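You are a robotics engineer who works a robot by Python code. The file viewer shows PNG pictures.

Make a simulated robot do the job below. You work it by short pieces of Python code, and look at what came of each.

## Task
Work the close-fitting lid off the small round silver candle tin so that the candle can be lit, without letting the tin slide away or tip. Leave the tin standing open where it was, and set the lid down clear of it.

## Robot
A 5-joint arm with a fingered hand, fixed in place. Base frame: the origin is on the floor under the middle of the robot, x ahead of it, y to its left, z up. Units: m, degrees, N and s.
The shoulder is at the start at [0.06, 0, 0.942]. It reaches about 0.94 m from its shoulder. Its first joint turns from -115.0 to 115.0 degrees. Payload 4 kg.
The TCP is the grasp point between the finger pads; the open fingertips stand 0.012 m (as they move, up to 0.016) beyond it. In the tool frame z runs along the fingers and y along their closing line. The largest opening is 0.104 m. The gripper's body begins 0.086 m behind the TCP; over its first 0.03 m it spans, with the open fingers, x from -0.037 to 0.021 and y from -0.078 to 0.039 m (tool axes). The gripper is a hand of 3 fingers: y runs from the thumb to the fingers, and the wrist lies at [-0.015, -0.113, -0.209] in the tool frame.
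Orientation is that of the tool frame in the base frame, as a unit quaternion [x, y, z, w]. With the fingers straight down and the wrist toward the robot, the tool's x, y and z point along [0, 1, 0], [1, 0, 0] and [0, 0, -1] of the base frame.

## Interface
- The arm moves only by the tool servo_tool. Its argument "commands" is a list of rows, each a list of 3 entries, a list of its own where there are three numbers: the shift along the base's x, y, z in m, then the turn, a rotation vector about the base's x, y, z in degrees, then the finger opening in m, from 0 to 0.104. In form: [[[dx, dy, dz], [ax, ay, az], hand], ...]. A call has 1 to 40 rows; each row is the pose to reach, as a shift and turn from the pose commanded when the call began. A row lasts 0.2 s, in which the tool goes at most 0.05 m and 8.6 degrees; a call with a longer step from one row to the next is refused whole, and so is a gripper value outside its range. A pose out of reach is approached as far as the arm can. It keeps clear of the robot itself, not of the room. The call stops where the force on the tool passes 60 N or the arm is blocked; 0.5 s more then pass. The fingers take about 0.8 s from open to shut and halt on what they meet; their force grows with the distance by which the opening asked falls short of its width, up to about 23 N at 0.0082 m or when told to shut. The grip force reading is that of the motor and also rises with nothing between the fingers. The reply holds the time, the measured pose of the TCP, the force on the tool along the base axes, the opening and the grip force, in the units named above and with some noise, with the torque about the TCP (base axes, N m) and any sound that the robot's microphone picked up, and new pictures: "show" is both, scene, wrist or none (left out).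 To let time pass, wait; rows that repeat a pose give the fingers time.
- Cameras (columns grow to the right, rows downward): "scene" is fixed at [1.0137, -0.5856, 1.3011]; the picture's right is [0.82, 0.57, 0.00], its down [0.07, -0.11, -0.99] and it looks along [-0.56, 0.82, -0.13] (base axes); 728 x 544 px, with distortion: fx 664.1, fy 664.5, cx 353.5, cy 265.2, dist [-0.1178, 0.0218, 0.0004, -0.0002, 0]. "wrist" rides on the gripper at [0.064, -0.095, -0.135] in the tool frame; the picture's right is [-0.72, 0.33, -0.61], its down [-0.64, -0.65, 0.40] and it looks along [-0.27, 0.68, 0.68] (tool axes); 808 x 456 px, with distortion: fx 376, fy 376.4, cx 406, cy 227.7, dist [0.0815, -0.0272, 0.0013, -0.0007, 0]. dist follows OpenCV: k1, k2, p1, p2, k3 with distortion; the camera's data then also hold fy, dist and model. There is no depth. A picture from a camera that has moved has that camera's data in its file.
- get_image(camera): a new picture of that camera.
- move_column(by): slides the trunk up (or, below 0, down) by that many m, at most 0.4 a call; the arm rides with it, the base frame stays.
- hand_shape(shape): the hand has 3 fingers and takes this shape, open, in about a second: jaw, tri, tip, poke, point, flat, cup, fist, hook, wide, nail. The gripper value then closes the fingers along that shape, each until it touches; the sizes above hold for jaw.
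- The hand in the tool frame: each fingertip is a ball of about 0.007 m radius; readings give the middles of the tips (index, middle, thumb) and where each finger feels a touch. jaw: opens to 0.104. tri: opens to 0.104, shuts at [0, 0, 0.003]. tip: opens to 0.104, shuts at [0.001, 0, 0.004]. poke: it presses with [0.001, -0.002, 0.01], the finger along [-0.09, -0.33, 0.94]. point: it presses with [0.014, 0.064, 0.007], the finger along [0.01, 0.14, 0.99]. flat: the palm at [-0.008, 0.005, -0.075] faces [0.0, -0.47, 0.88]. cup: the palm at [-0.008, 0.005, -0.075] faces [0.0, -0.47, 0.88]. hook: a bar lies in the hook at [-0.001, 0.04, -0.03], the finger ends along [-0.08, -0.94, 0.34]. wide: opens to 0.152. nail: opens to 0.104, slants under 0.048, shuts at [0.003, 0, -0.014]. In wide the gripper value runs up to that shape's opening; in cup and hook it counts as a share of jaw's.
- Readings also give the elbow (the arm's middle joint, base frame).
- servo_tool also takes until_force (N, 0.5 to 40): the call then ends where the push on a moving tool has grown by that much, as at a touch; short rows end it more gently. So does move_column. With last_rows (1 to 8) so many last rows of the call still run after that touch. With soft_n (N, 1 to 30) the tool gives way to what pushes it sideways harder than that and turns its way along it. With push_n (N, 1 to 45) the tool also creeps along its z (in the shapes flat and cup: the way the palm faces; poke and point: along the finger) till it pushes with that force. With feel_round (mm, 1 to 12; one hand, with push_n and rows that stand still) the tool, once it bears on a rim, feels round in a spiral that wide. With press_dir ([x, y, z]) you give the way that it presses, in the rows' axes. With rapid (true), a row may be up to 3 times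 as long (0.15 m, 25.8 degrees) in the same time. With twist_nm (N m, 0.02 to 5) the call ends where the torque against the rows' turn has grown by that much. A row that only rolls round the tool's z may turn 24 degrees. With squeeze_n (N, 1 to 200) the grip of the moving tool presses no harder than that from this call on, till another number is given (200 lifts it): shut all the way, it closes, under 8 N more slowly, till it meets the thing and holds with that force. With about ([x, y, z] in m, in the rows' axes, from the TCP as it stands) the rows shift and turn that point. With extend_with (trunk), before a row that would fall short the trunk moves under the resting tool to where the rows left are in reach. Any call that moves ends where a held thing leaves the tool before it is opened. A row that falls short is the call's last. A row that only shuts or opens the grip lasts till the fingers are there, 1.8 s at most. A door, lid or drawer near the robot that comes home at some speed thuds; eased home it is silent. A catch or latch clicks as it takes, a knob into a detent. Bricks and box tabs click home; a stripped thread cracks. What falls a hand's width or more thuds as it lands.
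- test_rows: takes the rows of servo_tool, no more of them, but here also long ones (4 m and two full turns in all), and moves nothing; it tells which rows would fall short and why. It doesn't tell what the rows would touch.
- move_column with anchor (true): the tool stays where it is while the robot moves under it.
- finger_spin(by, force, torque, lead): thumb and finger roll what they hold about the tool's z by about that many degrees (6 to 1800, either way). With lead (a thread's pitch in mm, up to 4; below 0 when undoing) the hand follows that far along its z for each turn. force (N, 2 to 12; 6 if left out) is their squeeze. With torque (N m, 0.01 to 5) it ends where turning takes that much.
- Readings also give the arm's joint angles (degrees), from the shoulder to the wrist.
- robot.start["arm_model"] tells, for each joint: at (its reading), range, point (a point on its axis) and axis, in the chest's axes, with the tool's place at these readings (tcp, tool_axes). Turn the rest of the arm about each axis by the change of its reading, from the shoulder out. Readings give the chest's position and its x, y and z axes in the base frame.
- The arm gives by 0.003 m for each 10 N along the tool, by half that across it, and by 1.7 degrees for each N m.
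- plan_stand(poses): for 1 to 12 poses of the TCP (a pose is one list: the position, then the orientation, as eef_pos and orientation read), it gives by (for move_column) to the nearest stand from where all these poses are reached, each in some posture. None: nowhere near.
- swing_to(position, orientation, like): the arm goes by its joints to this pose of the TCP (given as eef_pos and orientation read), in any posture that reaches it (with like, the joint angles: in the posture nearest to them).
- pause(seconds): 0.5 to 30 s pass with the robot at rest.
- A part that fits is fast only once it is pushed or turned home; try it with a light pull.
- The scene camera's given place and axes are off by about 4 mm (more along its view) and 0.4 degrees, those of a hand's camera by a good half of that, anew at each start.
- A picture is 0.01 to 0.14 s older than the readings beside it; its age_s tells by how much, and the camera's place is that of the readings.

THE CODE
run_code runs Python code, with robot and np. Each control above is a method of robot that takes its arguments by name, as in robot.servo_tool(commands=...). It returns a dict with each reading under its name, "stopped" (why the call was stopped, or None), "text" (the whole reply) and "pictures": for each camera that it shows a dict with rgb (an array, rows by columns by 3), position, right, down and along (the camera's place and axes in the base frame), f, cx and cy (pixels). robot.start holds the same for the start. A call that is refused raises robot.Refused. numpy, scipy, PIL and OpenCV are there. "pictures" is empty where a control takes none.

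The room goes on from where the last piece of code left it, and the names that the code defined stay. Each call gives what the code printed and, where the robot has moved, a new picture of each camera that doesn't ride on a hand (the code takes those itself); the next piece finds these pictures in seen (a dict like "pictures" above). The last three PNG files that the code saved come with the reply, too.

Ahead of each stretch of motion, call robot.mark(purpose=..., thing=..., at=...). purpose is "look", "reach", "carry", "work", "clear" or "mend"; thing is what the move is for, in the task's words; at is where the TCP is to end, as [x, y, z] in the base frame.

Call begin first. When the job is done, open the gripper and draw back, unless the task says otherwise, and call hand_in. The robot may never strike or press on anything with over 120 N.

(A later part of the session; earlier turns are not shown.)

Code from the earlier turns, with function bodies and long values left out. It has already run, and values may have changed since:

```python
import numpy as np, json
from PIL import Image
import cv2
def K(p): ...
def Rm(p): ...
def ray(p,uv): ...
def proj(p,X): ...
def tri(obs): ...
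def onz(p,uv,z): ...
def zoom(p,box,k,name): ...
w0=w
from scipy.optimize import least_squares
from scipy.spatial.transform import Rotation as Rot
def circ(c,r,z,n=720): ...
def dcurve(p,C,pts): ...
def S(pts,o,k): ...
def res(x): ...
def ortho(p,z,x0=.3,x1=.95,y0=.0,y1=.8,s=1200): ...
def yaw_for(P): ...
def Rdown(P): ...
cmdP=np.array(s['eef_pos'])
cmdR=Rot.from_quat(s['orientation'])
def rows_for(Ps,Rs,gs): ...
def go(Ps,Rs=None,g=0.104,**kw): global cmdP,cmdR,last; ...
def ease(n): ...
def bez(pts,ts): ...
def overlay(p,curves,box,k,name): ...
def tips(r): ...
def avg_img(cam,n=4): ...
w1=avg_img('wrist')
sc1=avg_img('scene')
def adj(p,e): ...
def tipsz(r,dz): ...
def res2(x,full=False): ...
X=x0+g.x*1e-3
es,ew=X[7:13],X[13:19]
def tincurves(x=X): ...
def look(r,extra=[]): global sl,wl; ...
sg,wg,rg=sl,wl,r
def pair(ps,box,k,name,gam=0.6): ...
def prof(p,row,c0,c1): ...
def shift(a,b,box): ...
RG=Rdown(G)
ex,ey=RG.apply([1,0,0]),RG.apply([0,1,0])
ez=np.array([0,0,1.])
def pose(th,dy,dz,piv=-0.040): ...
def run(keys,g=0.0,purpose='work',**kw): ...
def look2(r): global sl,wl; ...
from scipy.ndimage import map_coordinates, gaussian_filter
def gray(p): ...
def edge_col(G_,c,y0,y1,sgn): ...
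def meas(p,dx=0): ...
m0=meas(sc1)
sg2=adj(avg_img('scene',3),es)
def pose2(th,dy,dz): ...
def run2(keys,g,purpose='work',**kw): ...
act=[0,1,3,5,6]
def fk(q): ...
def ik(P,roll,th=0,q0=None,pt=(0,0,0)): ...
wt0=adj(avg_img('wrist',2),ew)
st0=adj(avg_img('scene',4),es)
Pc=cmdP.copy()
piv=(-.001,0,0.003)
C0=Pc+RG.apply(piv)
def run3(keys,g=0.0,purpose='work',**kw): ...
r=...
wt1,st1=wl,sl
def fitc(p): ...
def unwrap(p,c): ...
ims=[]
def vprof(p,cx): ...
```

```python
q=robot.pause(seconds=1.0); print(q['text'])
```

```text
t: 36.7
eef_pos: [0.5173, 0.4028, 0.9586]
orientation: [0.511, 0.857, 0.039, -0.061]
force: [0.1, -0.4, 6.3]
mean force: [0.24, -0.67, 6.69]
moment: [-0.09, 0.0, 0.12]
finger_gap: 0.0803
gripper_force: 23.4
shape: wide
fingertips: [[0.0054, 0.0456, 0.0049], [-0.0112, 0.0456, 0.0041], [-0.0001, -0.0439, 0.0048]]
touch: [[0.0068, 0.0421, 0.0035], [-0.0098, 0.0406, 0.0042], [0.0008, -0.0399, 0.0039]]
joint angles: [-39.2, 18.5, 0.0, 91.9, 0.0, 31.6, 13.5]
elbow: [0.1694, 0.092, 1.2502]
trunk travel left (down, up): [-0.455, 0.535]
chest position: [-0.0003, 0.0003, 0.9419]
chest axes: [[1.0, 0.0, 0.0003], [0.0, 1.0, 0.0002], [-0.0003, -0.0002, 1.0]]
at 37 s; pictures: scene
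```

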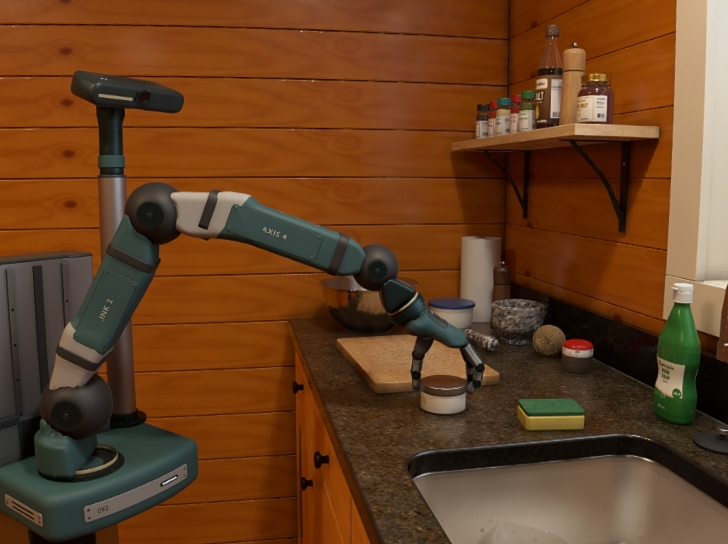

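```python
np.set_printoptions(precision=4,suppress=True,linewidth=150)
tc=np.array([0.5179,0.4036,0.]); pm=(0.003,0,0.0038)   # midpoint thumb-index
def side(ro,th,z,off=(0,0)):
    q0=np.array([-38.5,15,100+max(0,ro-30)*.5,25-max(0,ro-30)*1.2])
    q,p,R,c=ik(tc+[off[0],off[1],z],ro,th,q0=q0,pt=pm); 
    # keep the mean of the three tips over the tin's axis
    m=p+R.apply([-0.0012,0,0.0038]); d=tc[:2]+np.array(off)-m[:2]
    q,p,R,c=ik(tc+[off[0]+d[0],off[1]+d[1],z],ro,th,q0=q[:4],pt=pm); return q,p,R,c
for ro in (14,30,45,60,70,78,82):
    q,p,R,c=side(ro,-3.7*ro/82,0.9447)
    pts={'idx':[.006,.059,.004],'mid':[-.011,.059,.004],'th':[0,-.06,.003],'midbase':[-.028,.04,-.07],'body':[-.037,-.078,-.086],'body2':[-.037,.039,-.086],'wrist':[-.015,-.113,-.209]}
    print(ro,q.round(1),p.round(4),'psi',np.degrees(np.arcsin(R.apply([1,0,0])[2])).round(1),{k:(p+R.apply(v)).round(3).tolist() for k,v in pts.items()})
Image.fromarray(ortho(adj(w0,ew),0.9177)).save('a.png')
```

```text
14 [-39.2  19.5  92.1  31.3  14. ] [0.5177 0.4042 0.948 ] psi 8.4 {'idx': [0.567, 0.438, 0.944], 'mid': [0.575, 0.423, 0.942], 'th': [0.465, 0.376, 0.946], 'midbase': [0.571, 0.39, 1.013], 'body': [0.473, 0.324, 1.029], 'body2': [0.576, 0.38, 1.027], 'wrist': [0.441, 0.312, 1.154]}
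30 [-38.5  17.6  96.5  26.3  30. ] [0.518  0.4036 0.9473] psi 18.6 {'idx': [0.573, 0.425, 0.944], 'mid': [0.577, 0.41, 0.939], 'th': [0.46, 0.389, 0.946], 'midbase': [0.571, 0.367, 1.004], 'body': [0.46, 0.324, 1.019], 'body2': [0.573, 0.354, 1.016], 'wrist': [0.434, 0.298, 1.143]}
45 [-37.9  15.1 103.3  17.3  45. ] [0.5181 0.4028 0.9465] psi 29.6 {'idx': [0.576, 0.414, 0.944], 'mid': [0.577, 0.399, 0.936], 'th': [0.458, 0.401, 0.946], 'midbase': [0.563, 0.346, 0.992], 'body': [0.447, 0.324, 1.006], 'body2': [0.564, 0.331, 1.002], 'wrist': [0.419, 0.28, 1.125]}
60 [-37.6  12.8 112.3   2.3  60. ] [0.5179 0.4018 0.9454] psi 43.5 {'idx': [0.577, 0.403, 0.944], 'mid': [0.575, 0.39, 0.932], 'th': [0.458, 0.41, 0.946], 'midbase': [0.552, 0.329, 0.975], 'body': [0.433, 0.324, 0.986], 'body2': [0.549, 0.312, 0.98], 'wrist': [0.396, 0.259, 1.092]}
70 [-37.6  12.6 119.  -12.4  70. ] [0.5176 0.4012 0.9444] psi 55.1 {'idx': [0.577, 0.396, 0.944], 'mid': [0.574, 0.387, 0.93], 'th': [0.459, 0.415, 0.946], 'midbase': [0.544, 0.321, 0.959], 'body': [0.424, 0.326, 0.967], 'body2': [0.539, 0.303, 0.961], 'wrist': [0.378, 0.245, 1.057]}
78 [-37.6  14.4 124.  -27.3  78. ] [0.5173 0.4007 0.9435] psi 65.9 {'idx': [0.576, 0.392, 0.944], 'mid': [0.574, 0.386, 0.928], 'th': [0.46, 0.418, 0.946], 'midbase': [0.538, 0.318, 0.944], 'body': [0.419, 0.328, 0.949], 'body2': [0.533, 0.3, 0.942], 'wrist': [0.365, 0.235, 1.021]}
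82 [-37.7  16.2 125.9 -35.6  82. ] [0.5172 0.4004 0.943 ] psi 71.7 {'idx': [0.576, 0.391, 0.944], 'mid': [0.574, 0.386, 0.928], 'th': [0.46, 0.418, 0.946], 'midbase': [0.536, 0.318, 0.935], 'body': [0.418, 0.33, 0.939], 'body2': [0.531, 0.301, 0.932], 'wrist': [0.36, 0.232, 1.0]}
at 37 s; pictures: a.png
```

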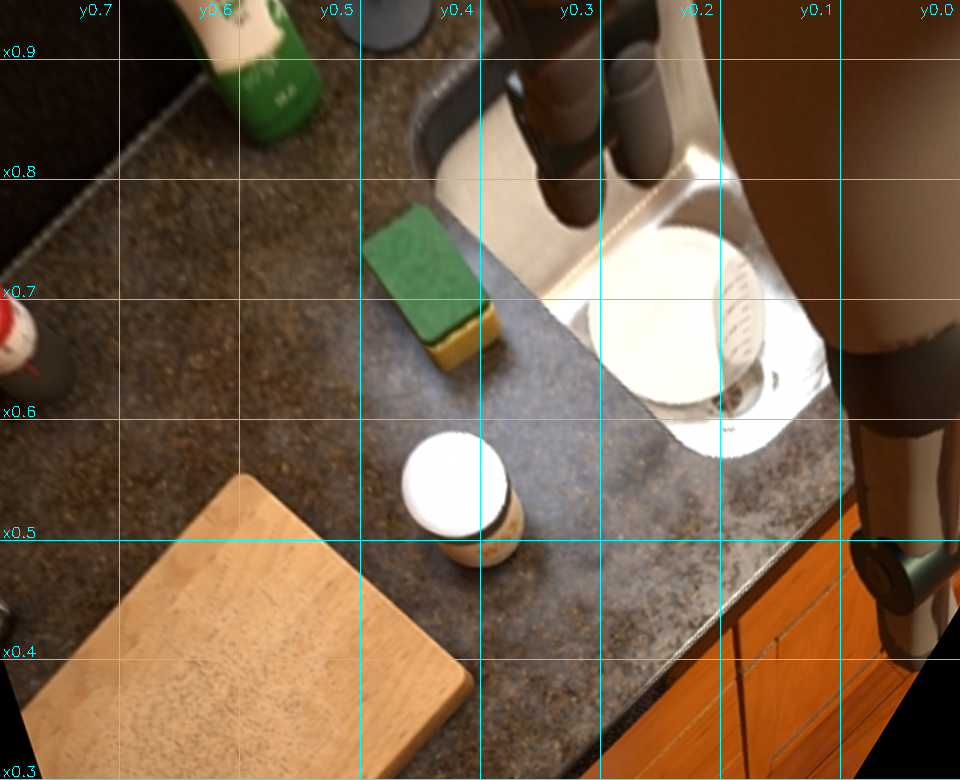

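```python
e=ease(16)
ros=14+70*np.r_[0,e]
pr=[side(14,0,0.9545)[1:3]]+[side(ro,-3.6*t,0.9555-0.0075*t)[1:3] for ro,t in zip(ros[1:],e)]
print(max(np.degrees((b[1]*a[1].inv()).magnitude()) for a,b in zip(pr,pr[1:])))
gs=[.1]*len(pr)
t=robot.test_rows(commands=rows_for([a for a,b in pr],[b for a,b in pr],gs)); print(t['text'])
if 'every row is in reach' in t['text']:
    robot.mark(purpose='mend',thing='lid of the candle tin',at=pr[-1][0].tolist())
    r=go([a for a,b in pr],[b for a,b in pr],g=gs)
    print(tips(r))
    wl=adj(avg_img('wrist',2),ew);sl=adj(avg_img('scene',4),es)
    overlay(wl,tincurves()+[tips(r)],(225,156,525,456),3,'a.png');overlay(sl,tincurves()[1:]+[tips(r)],(330,330,510,450),7,'b.png')
```

```text
7.648466812742662
every row is in reach
fingertips at the last pose, as now bent (base frame): [[0.564, 0.394, 0.947], [0.56, 0.39, 0.931], [0.476, 0.415, 0.947]]
t: 40.4
eef_pos: [0.517, 0.3993, 0.9442]
orientation: [0.64, 0.468, 0.468, -0.389]
force: [-0.6, 0.2, -0.6]
moment: [0.06, -0.01, 0.0]
finger_gap: 0.1008
gripper_force: 0.0
shape: wide
fingertips: [[0.0061, 0.0563, 0.0028], [-0.0116, 0.0571, 0.0039], [0.0013, -0.0581, 0.0023]]
joint angles: [-37.7, 17.0, 0.0, 126.8, 0.0, -39.8, 83.8]
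elbow: [0.1675, 0.0831, 1.2534]
joints allow a turn about the tool's z of: [20.0, 0.0]
trunk travel left (down, up): [-0.455, 0.535]
chest position: [-0.0, 0.0006, 0.9419]
chest axes: [[1.0, 0.0, 0.0], [0.0, 1.0, -0.0002], [0.0, 0.0002, 1.0]]
[[0.5727 0.3888 0.946 ]
 [0.5715 0.3855 0.9286]
 [0.4617 0.4168 0.9483]]
at 40 s; pictures: scene, a.png, b.png
```

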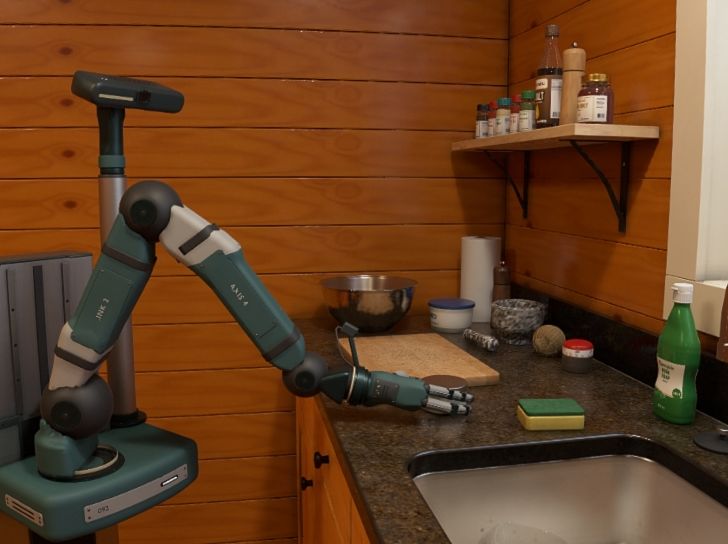

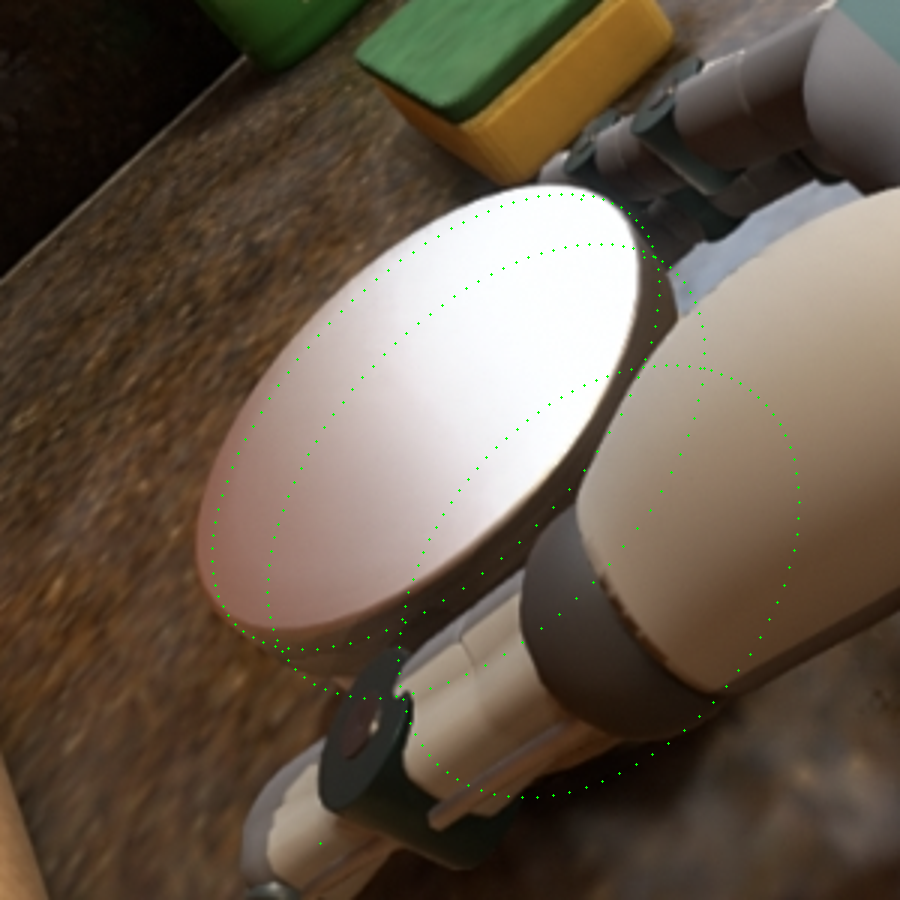

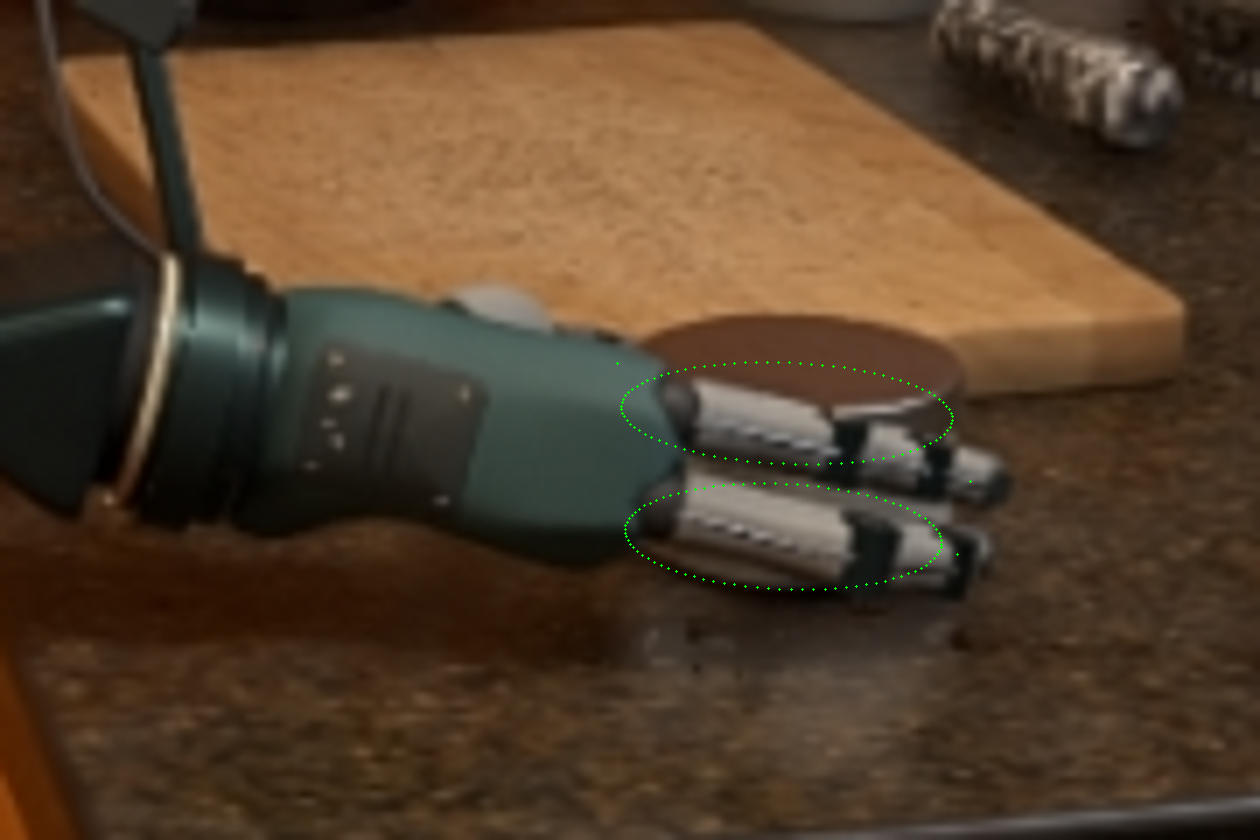

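```python
ws=adj(avg_img('wrist',8),ew); rs=r
top_ws=S([(197,540),(215,460),(280,368),(380,268),(480,203),(555,185),(615,203),(639,265),(622,360),(560,460),(470,545),(380,603),(290,628),(225,612)],(225,156),3)
sk_ws=S([(676,310),(300,672),(335,680),(440,622),(500,583)],(225,156),3)
def rr(x): return np.r_[dcurve(ws,circ(x,x[3],x[2]-.0005),top_ws)]
o=least_squares(lambda d:rr(np.array([.518,.4036,.962,.0403])+d*1e-3),np.zeros(4),method='lm');print(np.array([.518,.4036,.962,.0403])+o.x*1e-3,np.std(o.fun))
o=least_squares(lambda d:rr(np.r_[np.array([.518,.4036,.962])+d*1e-3,.0400]),np.zeros(3),method='lm');xt=np.array([.518,.4036,.962])+o.x*1e-3;print(xt,np.std(o.fun))
print('eef from camera',ws['position']-Rot.from_quat(r['orientation']).apply([.064,-.095,-.135]),'cmd',cmdP,'fk',fk(np.array(r['joint angles'])[act])[0])
overlay(ws,[circ(xt,.04,xt[2],120),circ(xt,.0403,xt[2]-.0124,120),tips(r)],(275,190,475,456),5,'a.png')
```

```text
[0.5501 0.4296 0.9411 0.0508] 1.1332729038129452
[0.5186 0.4042 0.9642] 1.133272811612867
eef from camera [0.517  0.3971 0.9472] cmd [0.5172 0.4003 0.9461] fk [0.5169 0.3999 0.9455]
at 40 s; pictures: a.png
```

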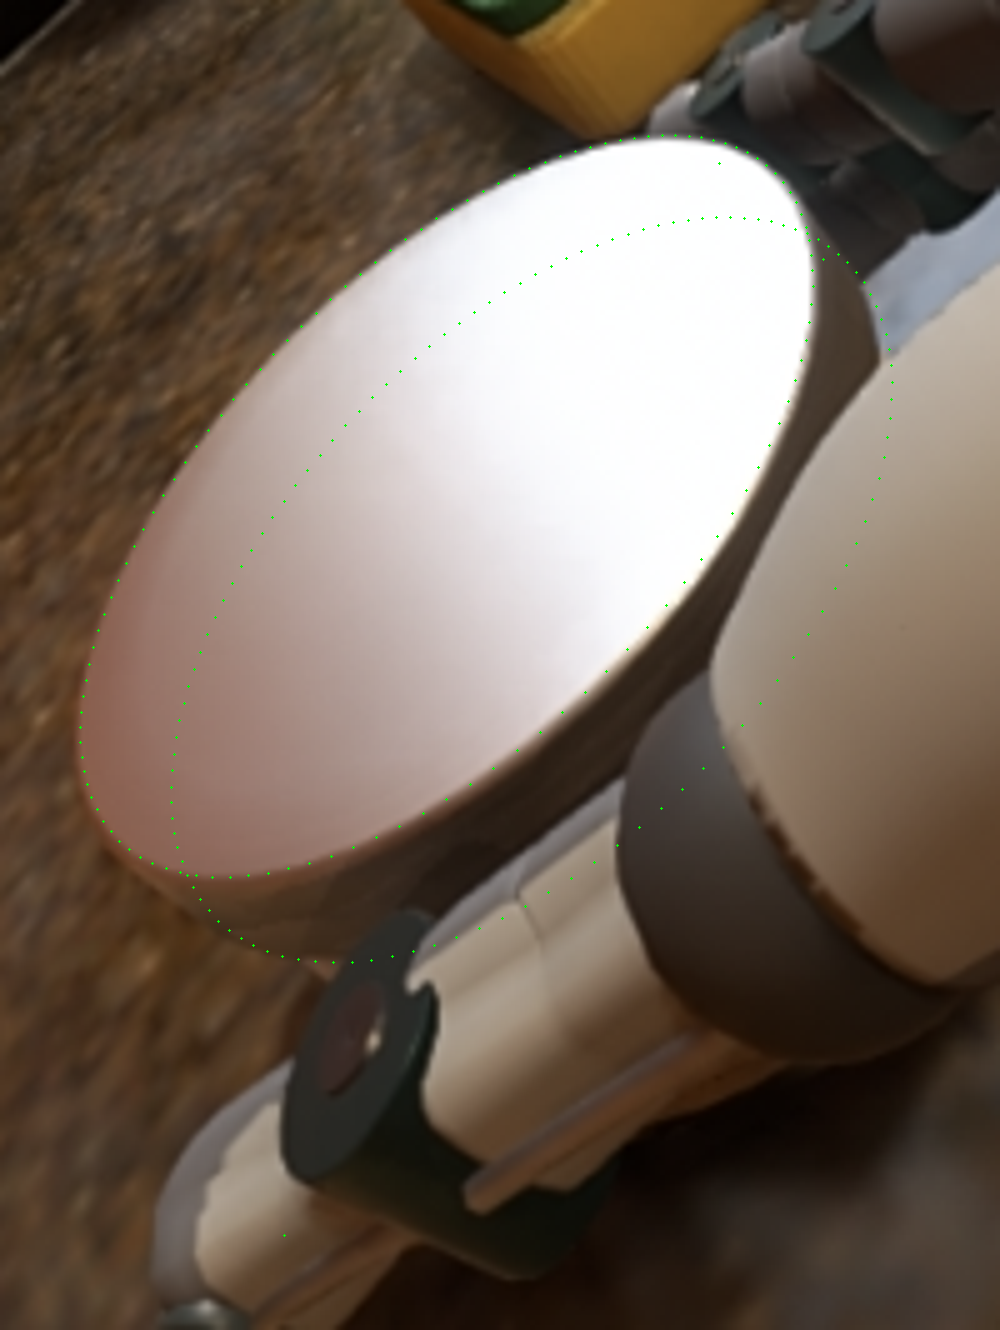

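```python
PS=cmdP+[0.001,0.001,-0.0015]; RS=cmdR
def runS(ds,g,purpose='work',**kw):
    Ps=[PS+np.array(d) for d in ds]
    robot.mark(purpose=purpose,thing='lid of the candle tin',at=Ps[-1].tolist())
    r=go(Ps,[RS]*len(Ps),g=g,**kw); print('tips',tips(r)); return r
def lookS(r):
    global wl,sl
    wl=adj(avg_img('wrist',3),ew);sl=adj(avg_img('scene',4),es)
    overlay(wl,[circ(xt,.04,xt[2],120),tips(r)],(265,180,485,456),4,'a.png');overlay(sl,tincurves()[1:],(395,345,495,425),12,'b.png')
r=runS([(0,0,0)]*4,[.084,0,0,0],purpose='reach',squeeze_n=1.2)
wS0=adj(avg_img('wrist',2),ew)
r=runS([(0,0,.0015),(0,0,.003),(0,0,.0045),(0,0,.006),(0,0,.006),(0,0,.006)],0)
lookS(r)
```

```text
t: 43.5
eef_pos: [0.519, 0.4014, 0.9425]
orientation: [0.64, 0.467, 0.469, -0.392]
force: [0.6, 0.1, 0.5]
mean force: [0.01, -0.06, -0.17]
moment: [0.01, -0.02, 0.0]
finger_gap: 0.0768
gripper_force: 1.3
shape: wide
fingertips: [[0.0057, 0.04, 0.0035], [-0.0101, 0.0389, 0.0039], [-0.0002, -0.0502, 0.0032]]
touch: [-, [-0.0116, 0.0331, 0.0056], [0.0058, -0.0462, -0.004]]
joint angles: [-37.7, 17.5, 0.0, 126.4, 0.0, -40.0, 83.9]
elbow: [0.1694, 0.0838, 1.2549]
joints allow a turn about the tool's z of: [20.0, 0.0]
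trunk travel left (down, up): [-0.455, 0.535]
chest position: [-0.0, 0.0006, 0.9419]
chest axes: [[1.0, 0.0, -0.0001], [0.0, 1.0, -0.0002], [0.0001, 0.0002, 1.0]]
tips [[0.5591 0.3957 0.9446]
 [0.5562 0.3927 0.9293]
 [0.4713 0.4173 0.9447]]
t: 45.1
eef_pos: [0.5188, 0.401, 0.9494]
orientation: [0.64, 0.467, 0.468, -0.391]
force: [-0.2, -0.4, -0.8]
mean force: [-0.24, 0.02, -1.29]
moment: [-0.03, 0.0, 0.01]
finger_gap: 0.0758
gripper_force: 0.7
shape: wide
fingertips: [[0.0057, 0.04, 0.0035], [-0.0101, 0.0389, 0.0039], [-0.0005, -0.0516, 0.0028]]
touch: [[0.0117, 0.0352, 0.0033], [-0.0118, 0.0322, 0.0039], [0.0046, -0.0471, -0.005]]
joint angles: [-37.8, 16.7, 0.0, 126.2, 0.0, -38.9, 84.0]
elbow: [0.164, 0.0823, 1.2543]
joints allow a turn about the tool's z of: [20.0, 0.0]
trunk travel left (down, up): [-0.455, 0.535]
chest position: [0.0001, 0.0007, 0.9419]
chest axes: [[1.0, 0.0, -0.0001], [0.0, 1.0, -0.0002], [0.0001, 0.0002, 1.0]]
tips [[0.5589 0.3953 0.9515]
 [0.556  0.3923 0.9362]
 [0.4696 0.4168 0.9515]]
at 45 s; pictures: scene, a.png, b.png
```

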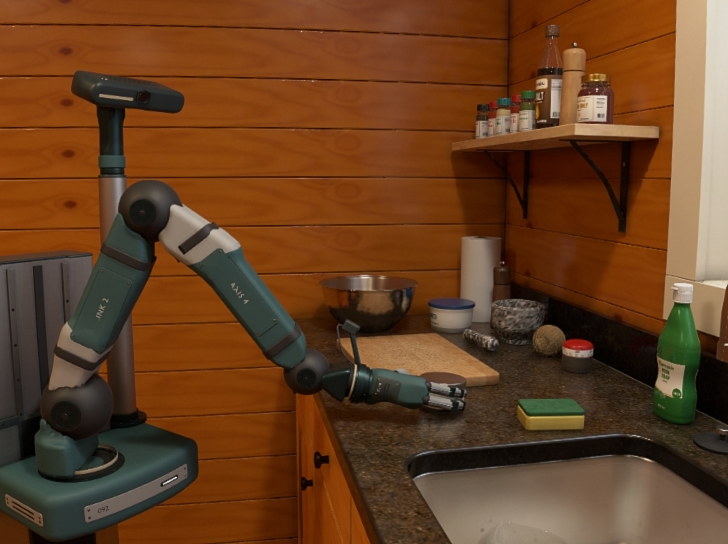

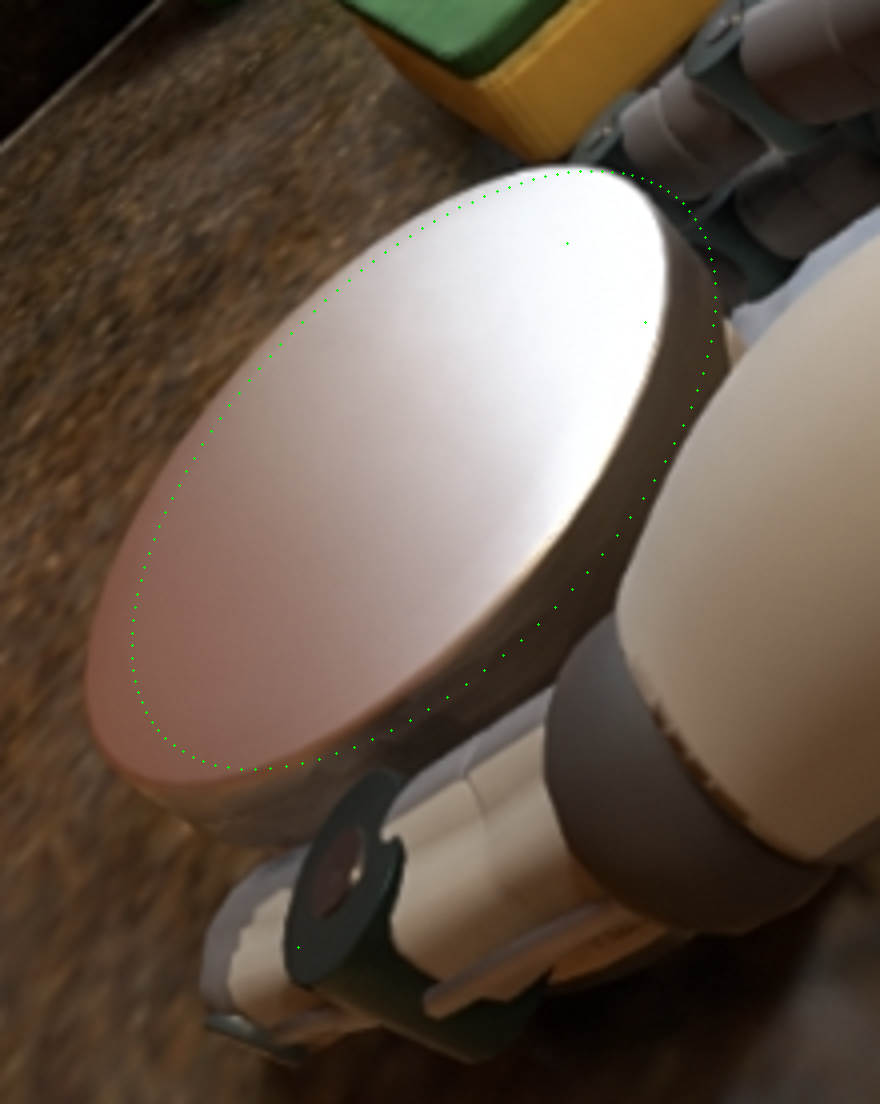

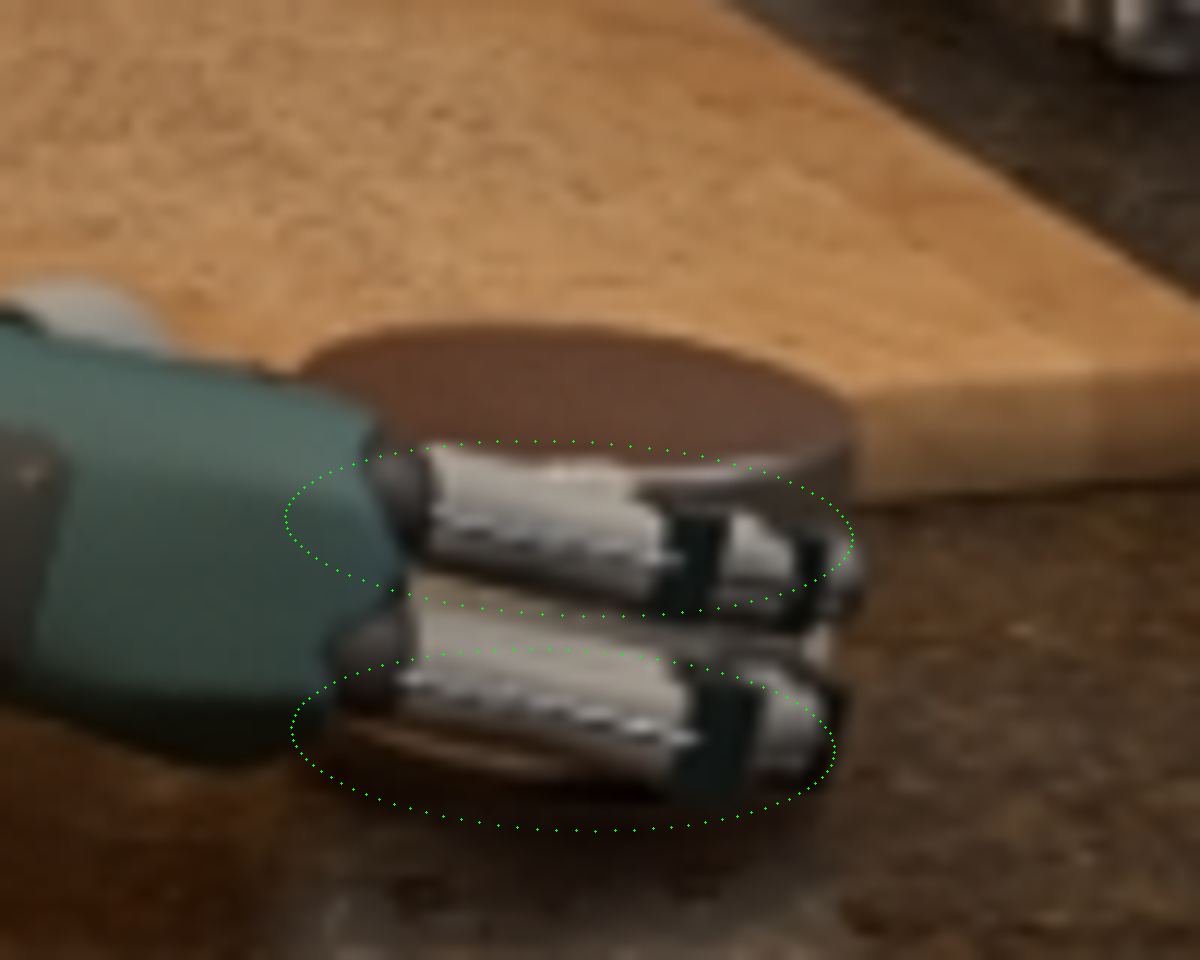

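```python
wS1,sS1=wl,sl
r=runS([(0,0,.006)]*4,0,squeeze_n=200)
lookS(r)
```

```text
t: 46.1
eef_pos: [0.5189, 0.401, 0.9495]
orientation: [0.64, 0.467, 0.468, -0.391]
force: [0.7, -0.2, -1.7]
mean force: [-0.11, 0.0, -1.4]
moment: [-0.01, 0.0, -0.04]
finger_gap: 0.0725
gripper_force: 23.2
shape: wide
fingertips: [[0.0061, 0.0357, 0.0037], [-0.0108, 0.0367, 0.0045], [-0.0008, -0.047, 0.0037]]
touch: [[0.007, 0.0314, 0.0041], [-0.0113, 0.0334, 0.0043], [-0.0005, -0.0418, -0.0016]]
joint angles: [-37.8, 16.7, 0.0, 126.2, 0.0, -39.0, 84.0]
elbow: [0.1665, 0.0826, 1.2559]
joints allow a turn about the tool's z of: [20.0, 0.0]
trunk travel left (down, up): [-0.455, 0.535]
chest position: [0.0001, 0.0007, 0.9419]
chest axes: [[1.0, 0.0, -0.0001], [0.0, 1.0, -0.0002], [0.0001, 0.0002, 1.0]]
tips [[0.5549 0.3967 0.9522]
 [0.554  0.3933 0.9356]
 [0.4744 0.4164 0.9508]]
at 46 s; pictures: scene, a.png, b.png
```

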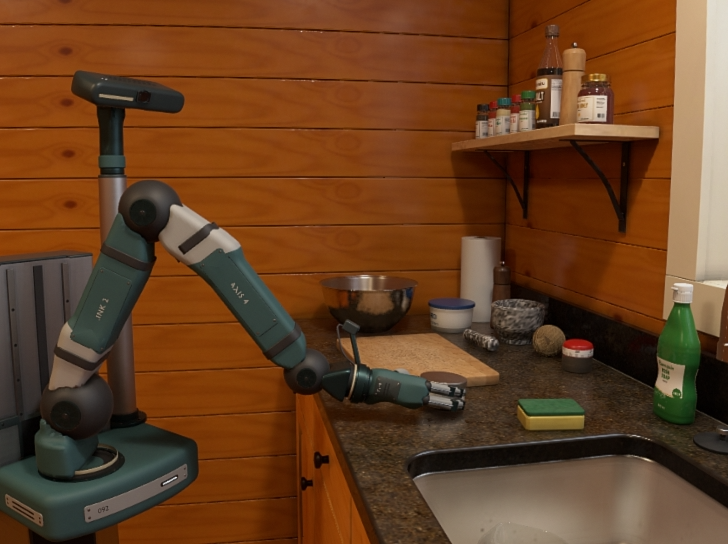

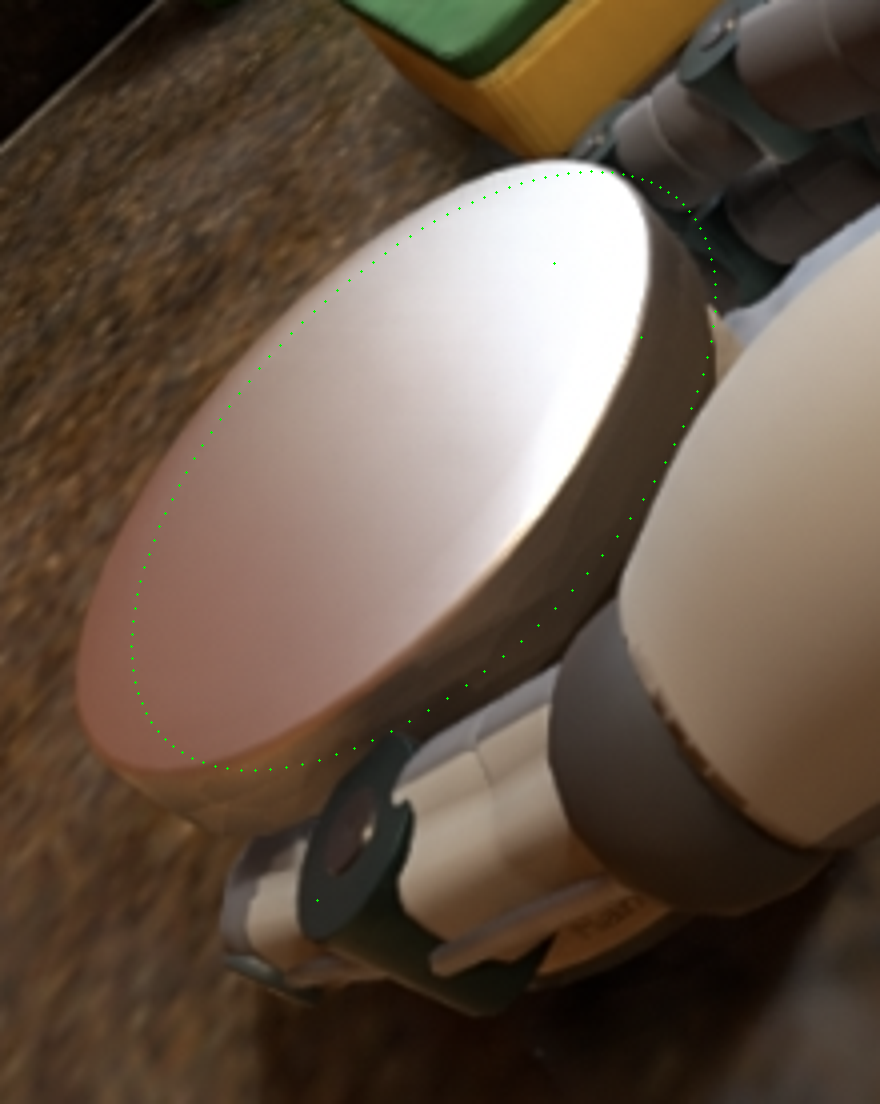

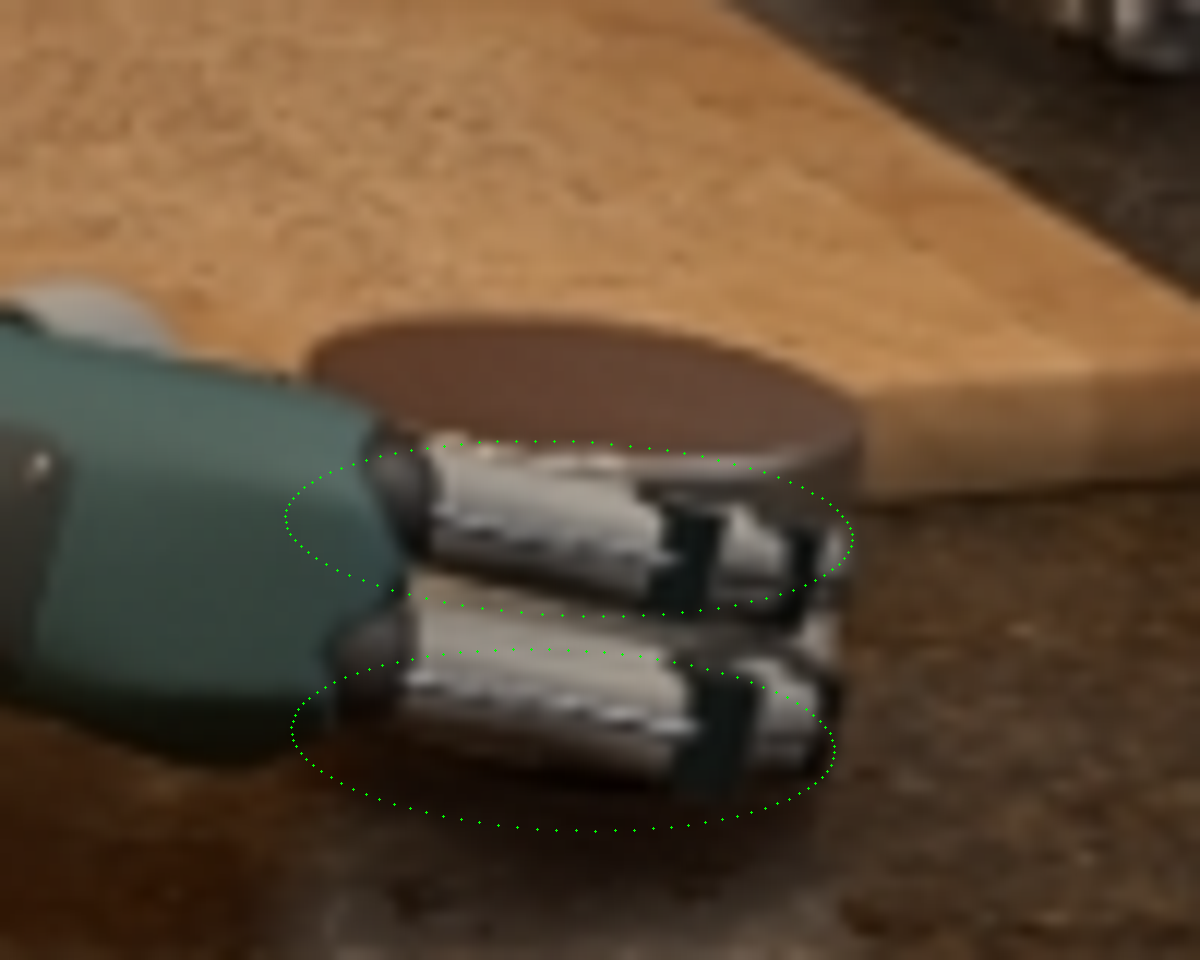

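```python
wS2,sS2=wl,sl
pair([wS0,wS1,wS2],(385,385,455,440),8,'a.png',0.5)
pair([wS0,wS1,wS2],(410,215,470,295),8,'b.png',0.5)
pair([sS1,sS2],(440,368,475,420),18,'c.png',0.5)
```

```text
at 46 s; pictures: a.png, b.png, c.png
```

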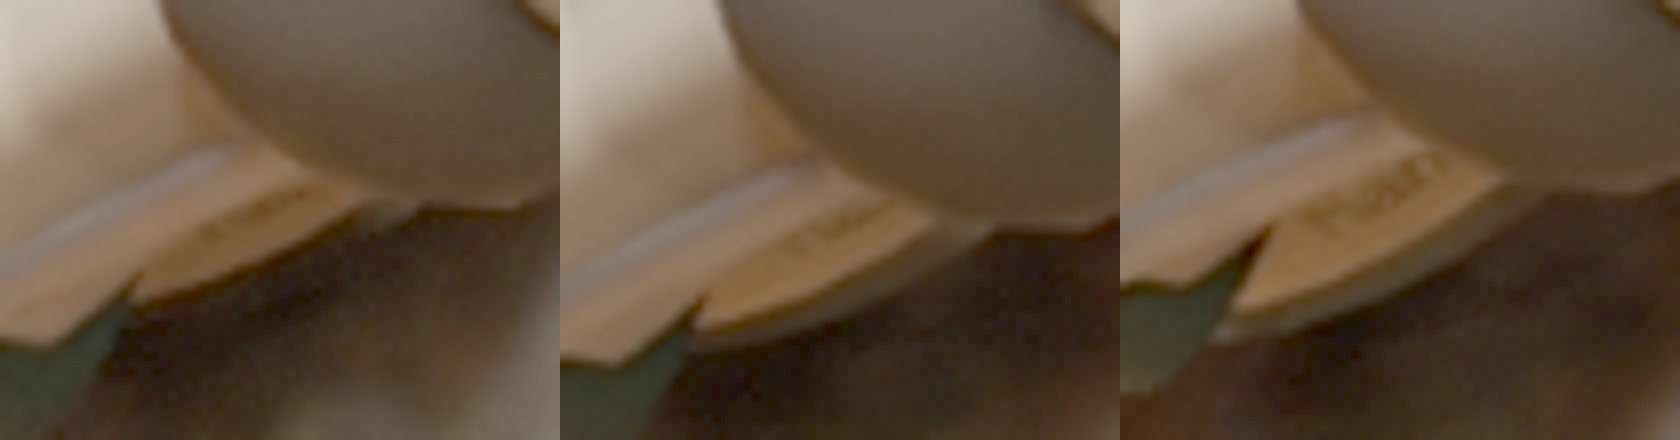

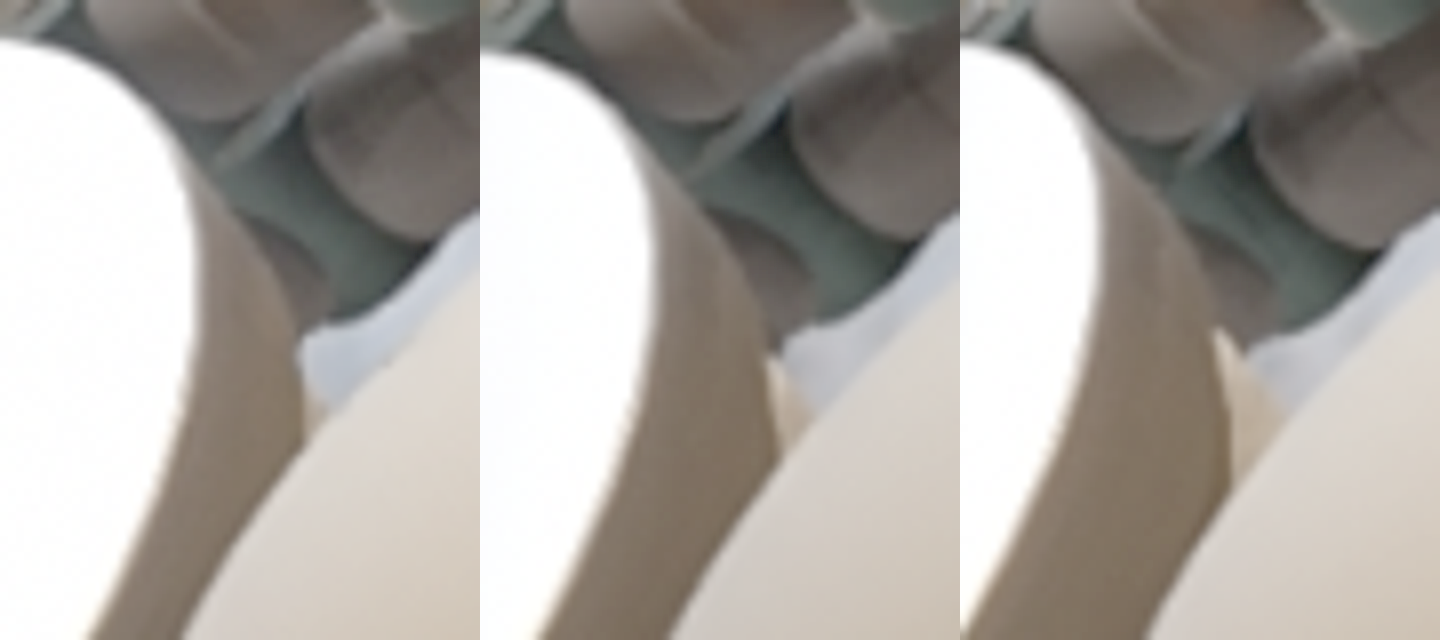

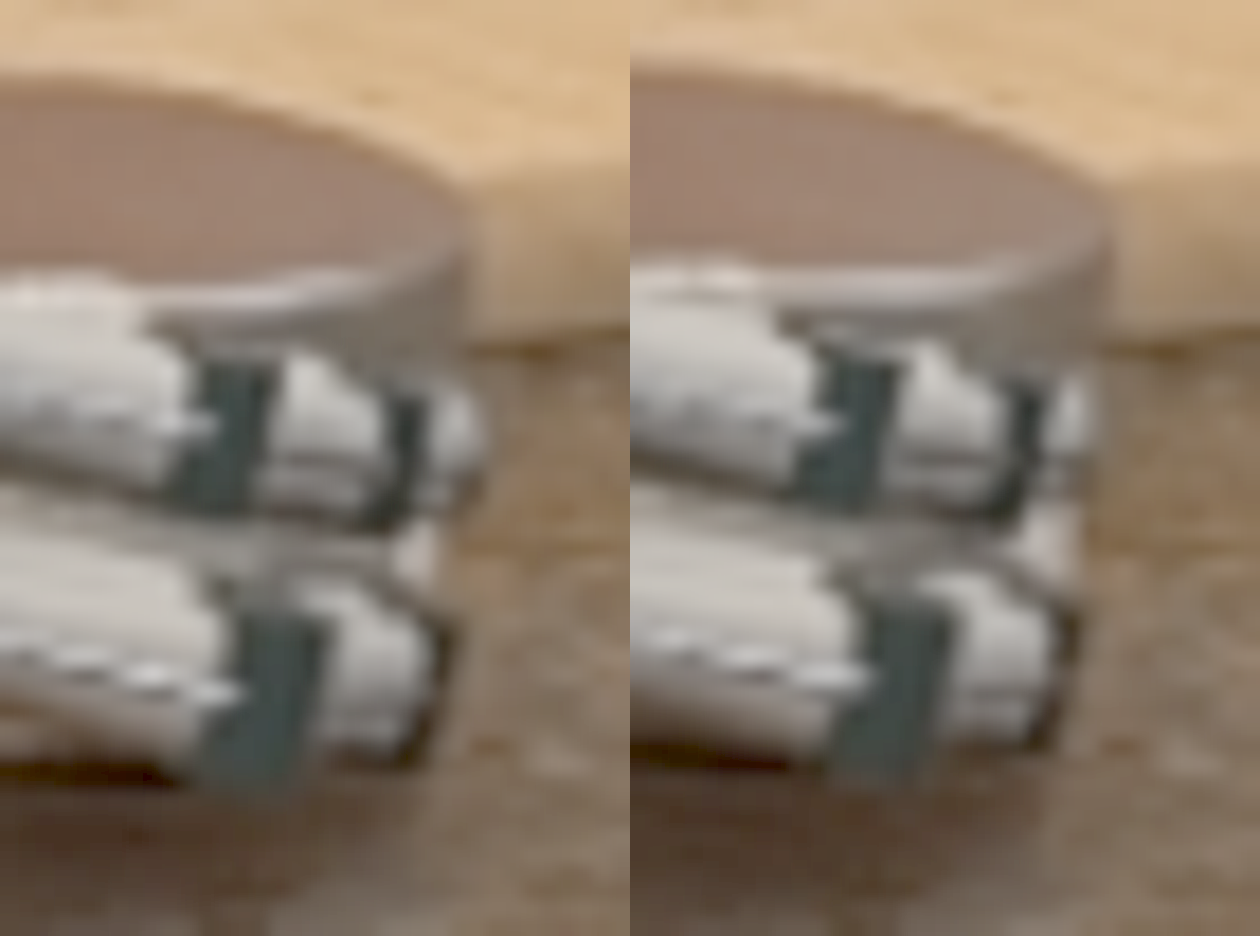

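```python
def lidframe(x): return np.array(x[:3]),Rot.from_rotvec([x[3],x[4],0])
def ring(x,r_,dz,n=720):
    c,Q=lidframe(x); return c+Q.apply(circ((0,0),r_,dz,n))
def edges(p,x,r_,dz,w,sel=None,n=120):
    G_=gaussian_filter(np.log(p['rgb'].astype(float).mean(2)+20),0.6)
    uv=proj(p,ring(x,r_,dz,n)); t=np.roll(uv,-1,0)-np.roll(uv,1,0); nn=np.c_[t[:,1],-t[:,0]]; nn/=np.linalg.norm(nn,axis=1)[:,None]
    nn*=np.sign(np.sum(nn*(uv-uv.mean(0)),1))[:,None]; ss=np.arange(-w,w,.1); out=[]
    for u,m in zip(uv,nn):
        P=u+ss[:,None]*m; v=map_coordinates(G_,P[:,::-1].T,order=3); d=-np.gradient(v); i=np.argmax(d)
        if d[i]>0.012 and 0<i<len(ss)-1: out.append(P[i])
    return np.array(out)
def fitlid(p,x0,ws_=(14,5,2.5)):
    x=np.array(x0,float)
    for w in ws_:
        pts=edges(p,x,.0398,0,w); sc_=np.array([1e-3]*3+[1e-2]*2)
        o=least_squares(lambda d:dcurve(p,ring(x+d*sc_,.0398,0),pts),np.zeros(5),loss='soft_l1',f_scale=.5); x=x+o.x*sc_
    return x,np.median(abs(o.fun))
ims=[]
for p,dz in ((wS0,0),(wS1,.005),(wS2,.007)):
    x,e_=fitlid(p,[*xt[:2],xt[2]+dz,0,0]); print(x[:3],np.degrees(x[3:]),e_)
    overlay(p,[ring(x,.0398,0,200),ring(x,.0403,-.0115,200),ring(x,.0388,-.0435,200)],(275,200,475,450),3,'a.png'); ims.append(np.array(Image.open('a.png')))
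Image.fromarray((255*(np.hstack(ims)/255.)**.7).astype(np.uint8)).save('a.png')
```

```text
[0.514  0.4041 0.9651] [0.5641 0.1606] 0.19843777055494005
[0.5138 0.4048 0.9699] [-2.4022  1.3661] 0.2095495371771443
[0.5145 0.4057 0.971 ] [-3.4089  2.3372] 0.2528655000139062
at 46 s; pictures: a.png
```

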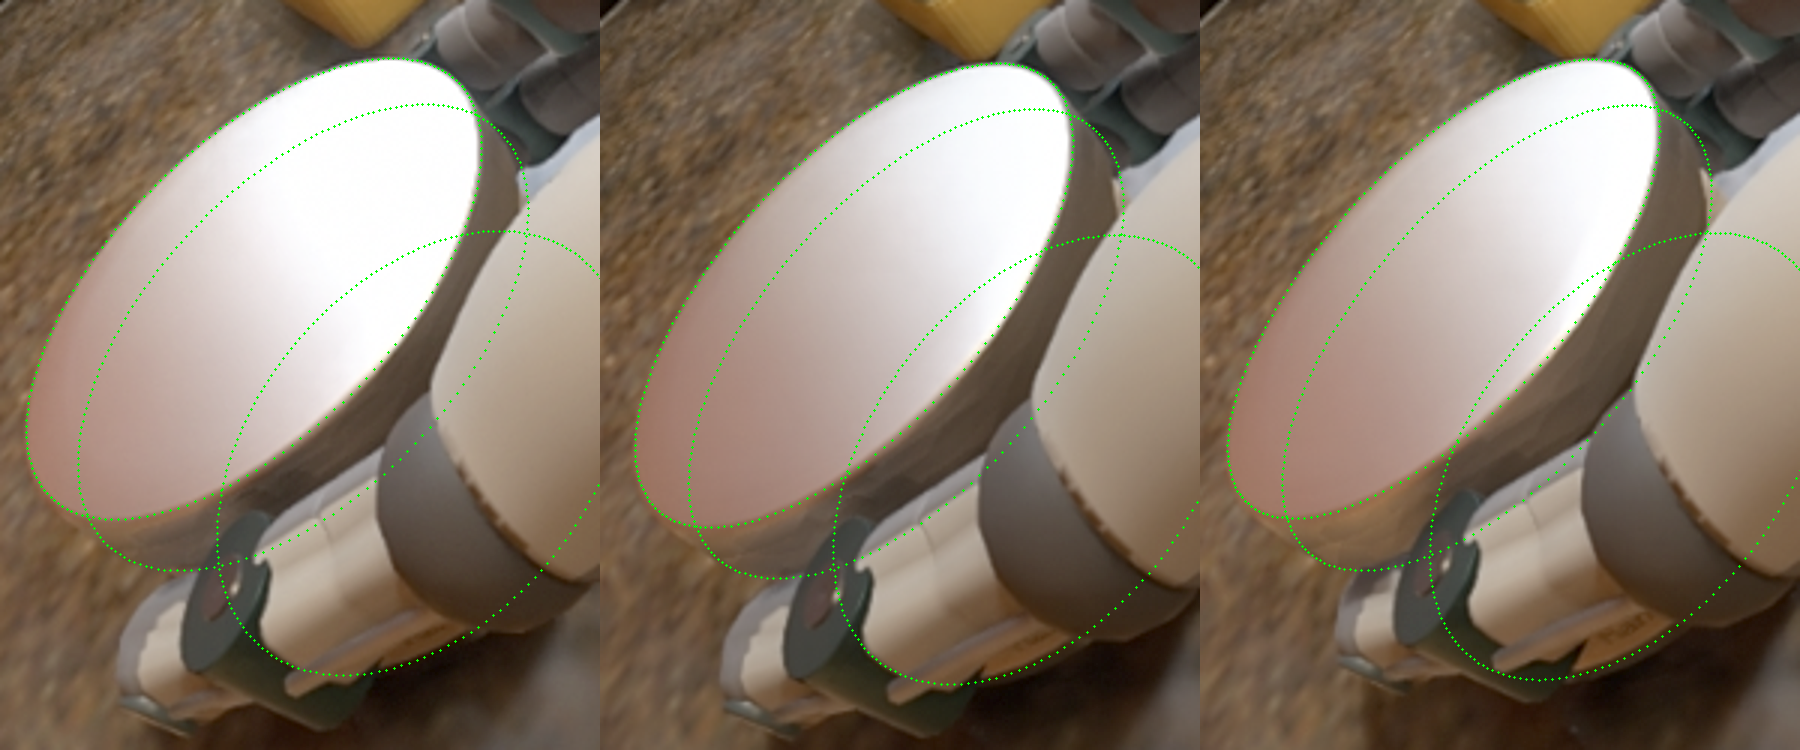

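```python
def strip(p,x,a0=190,a1=250):
    a=np.radians(np.arange(a0,a1,0.1));z=np.arange(-.032,-.052,-.0001)
    A,Z=np.meshgrid(a,z);c,Q=lidframe(x)
    uv=proj(p,c+Q.apply(np.c_[.0388*np.cos(A.ravel()),.0388*np.sin(A.ravel()),Z.ravel()])).reshape(*A.shape,2).astype(np.float32)
    im=(255*(cv2.remap(p['rgb'],uv[...,0],uv[...,1],cv2.INTER_CUBIC)/255.)**.5).astype(np.uint8)
    for zz in (80,100,120,140): im[zz,::8]=(0,255,0)
    return im
xs=[fitlid(p,[.514,.404,xt[2]+dz,0,0],(14,8,5,2.5,2))[0] for p,dz in ((wS0,0),(wS1,.005),(wS2,.007))]
print(xs)
Image.fromarray(np.vstack([strip(p,x) for p,x in zip((wS0,wS1,wS2),xs)])).resize((1200,1200)).save('a.png')
```

```text
[array([0.514 , 0.404 , 0.9651, 0.0099, 0.0029]), array([ 0.5138,  0.4048,  0.9698, -0.0419,  0.0236]), array([ 0.5145,  0.4057,  0.971 , -0.0595,  0.0407])]
at 46 s; pictures: a.png
```

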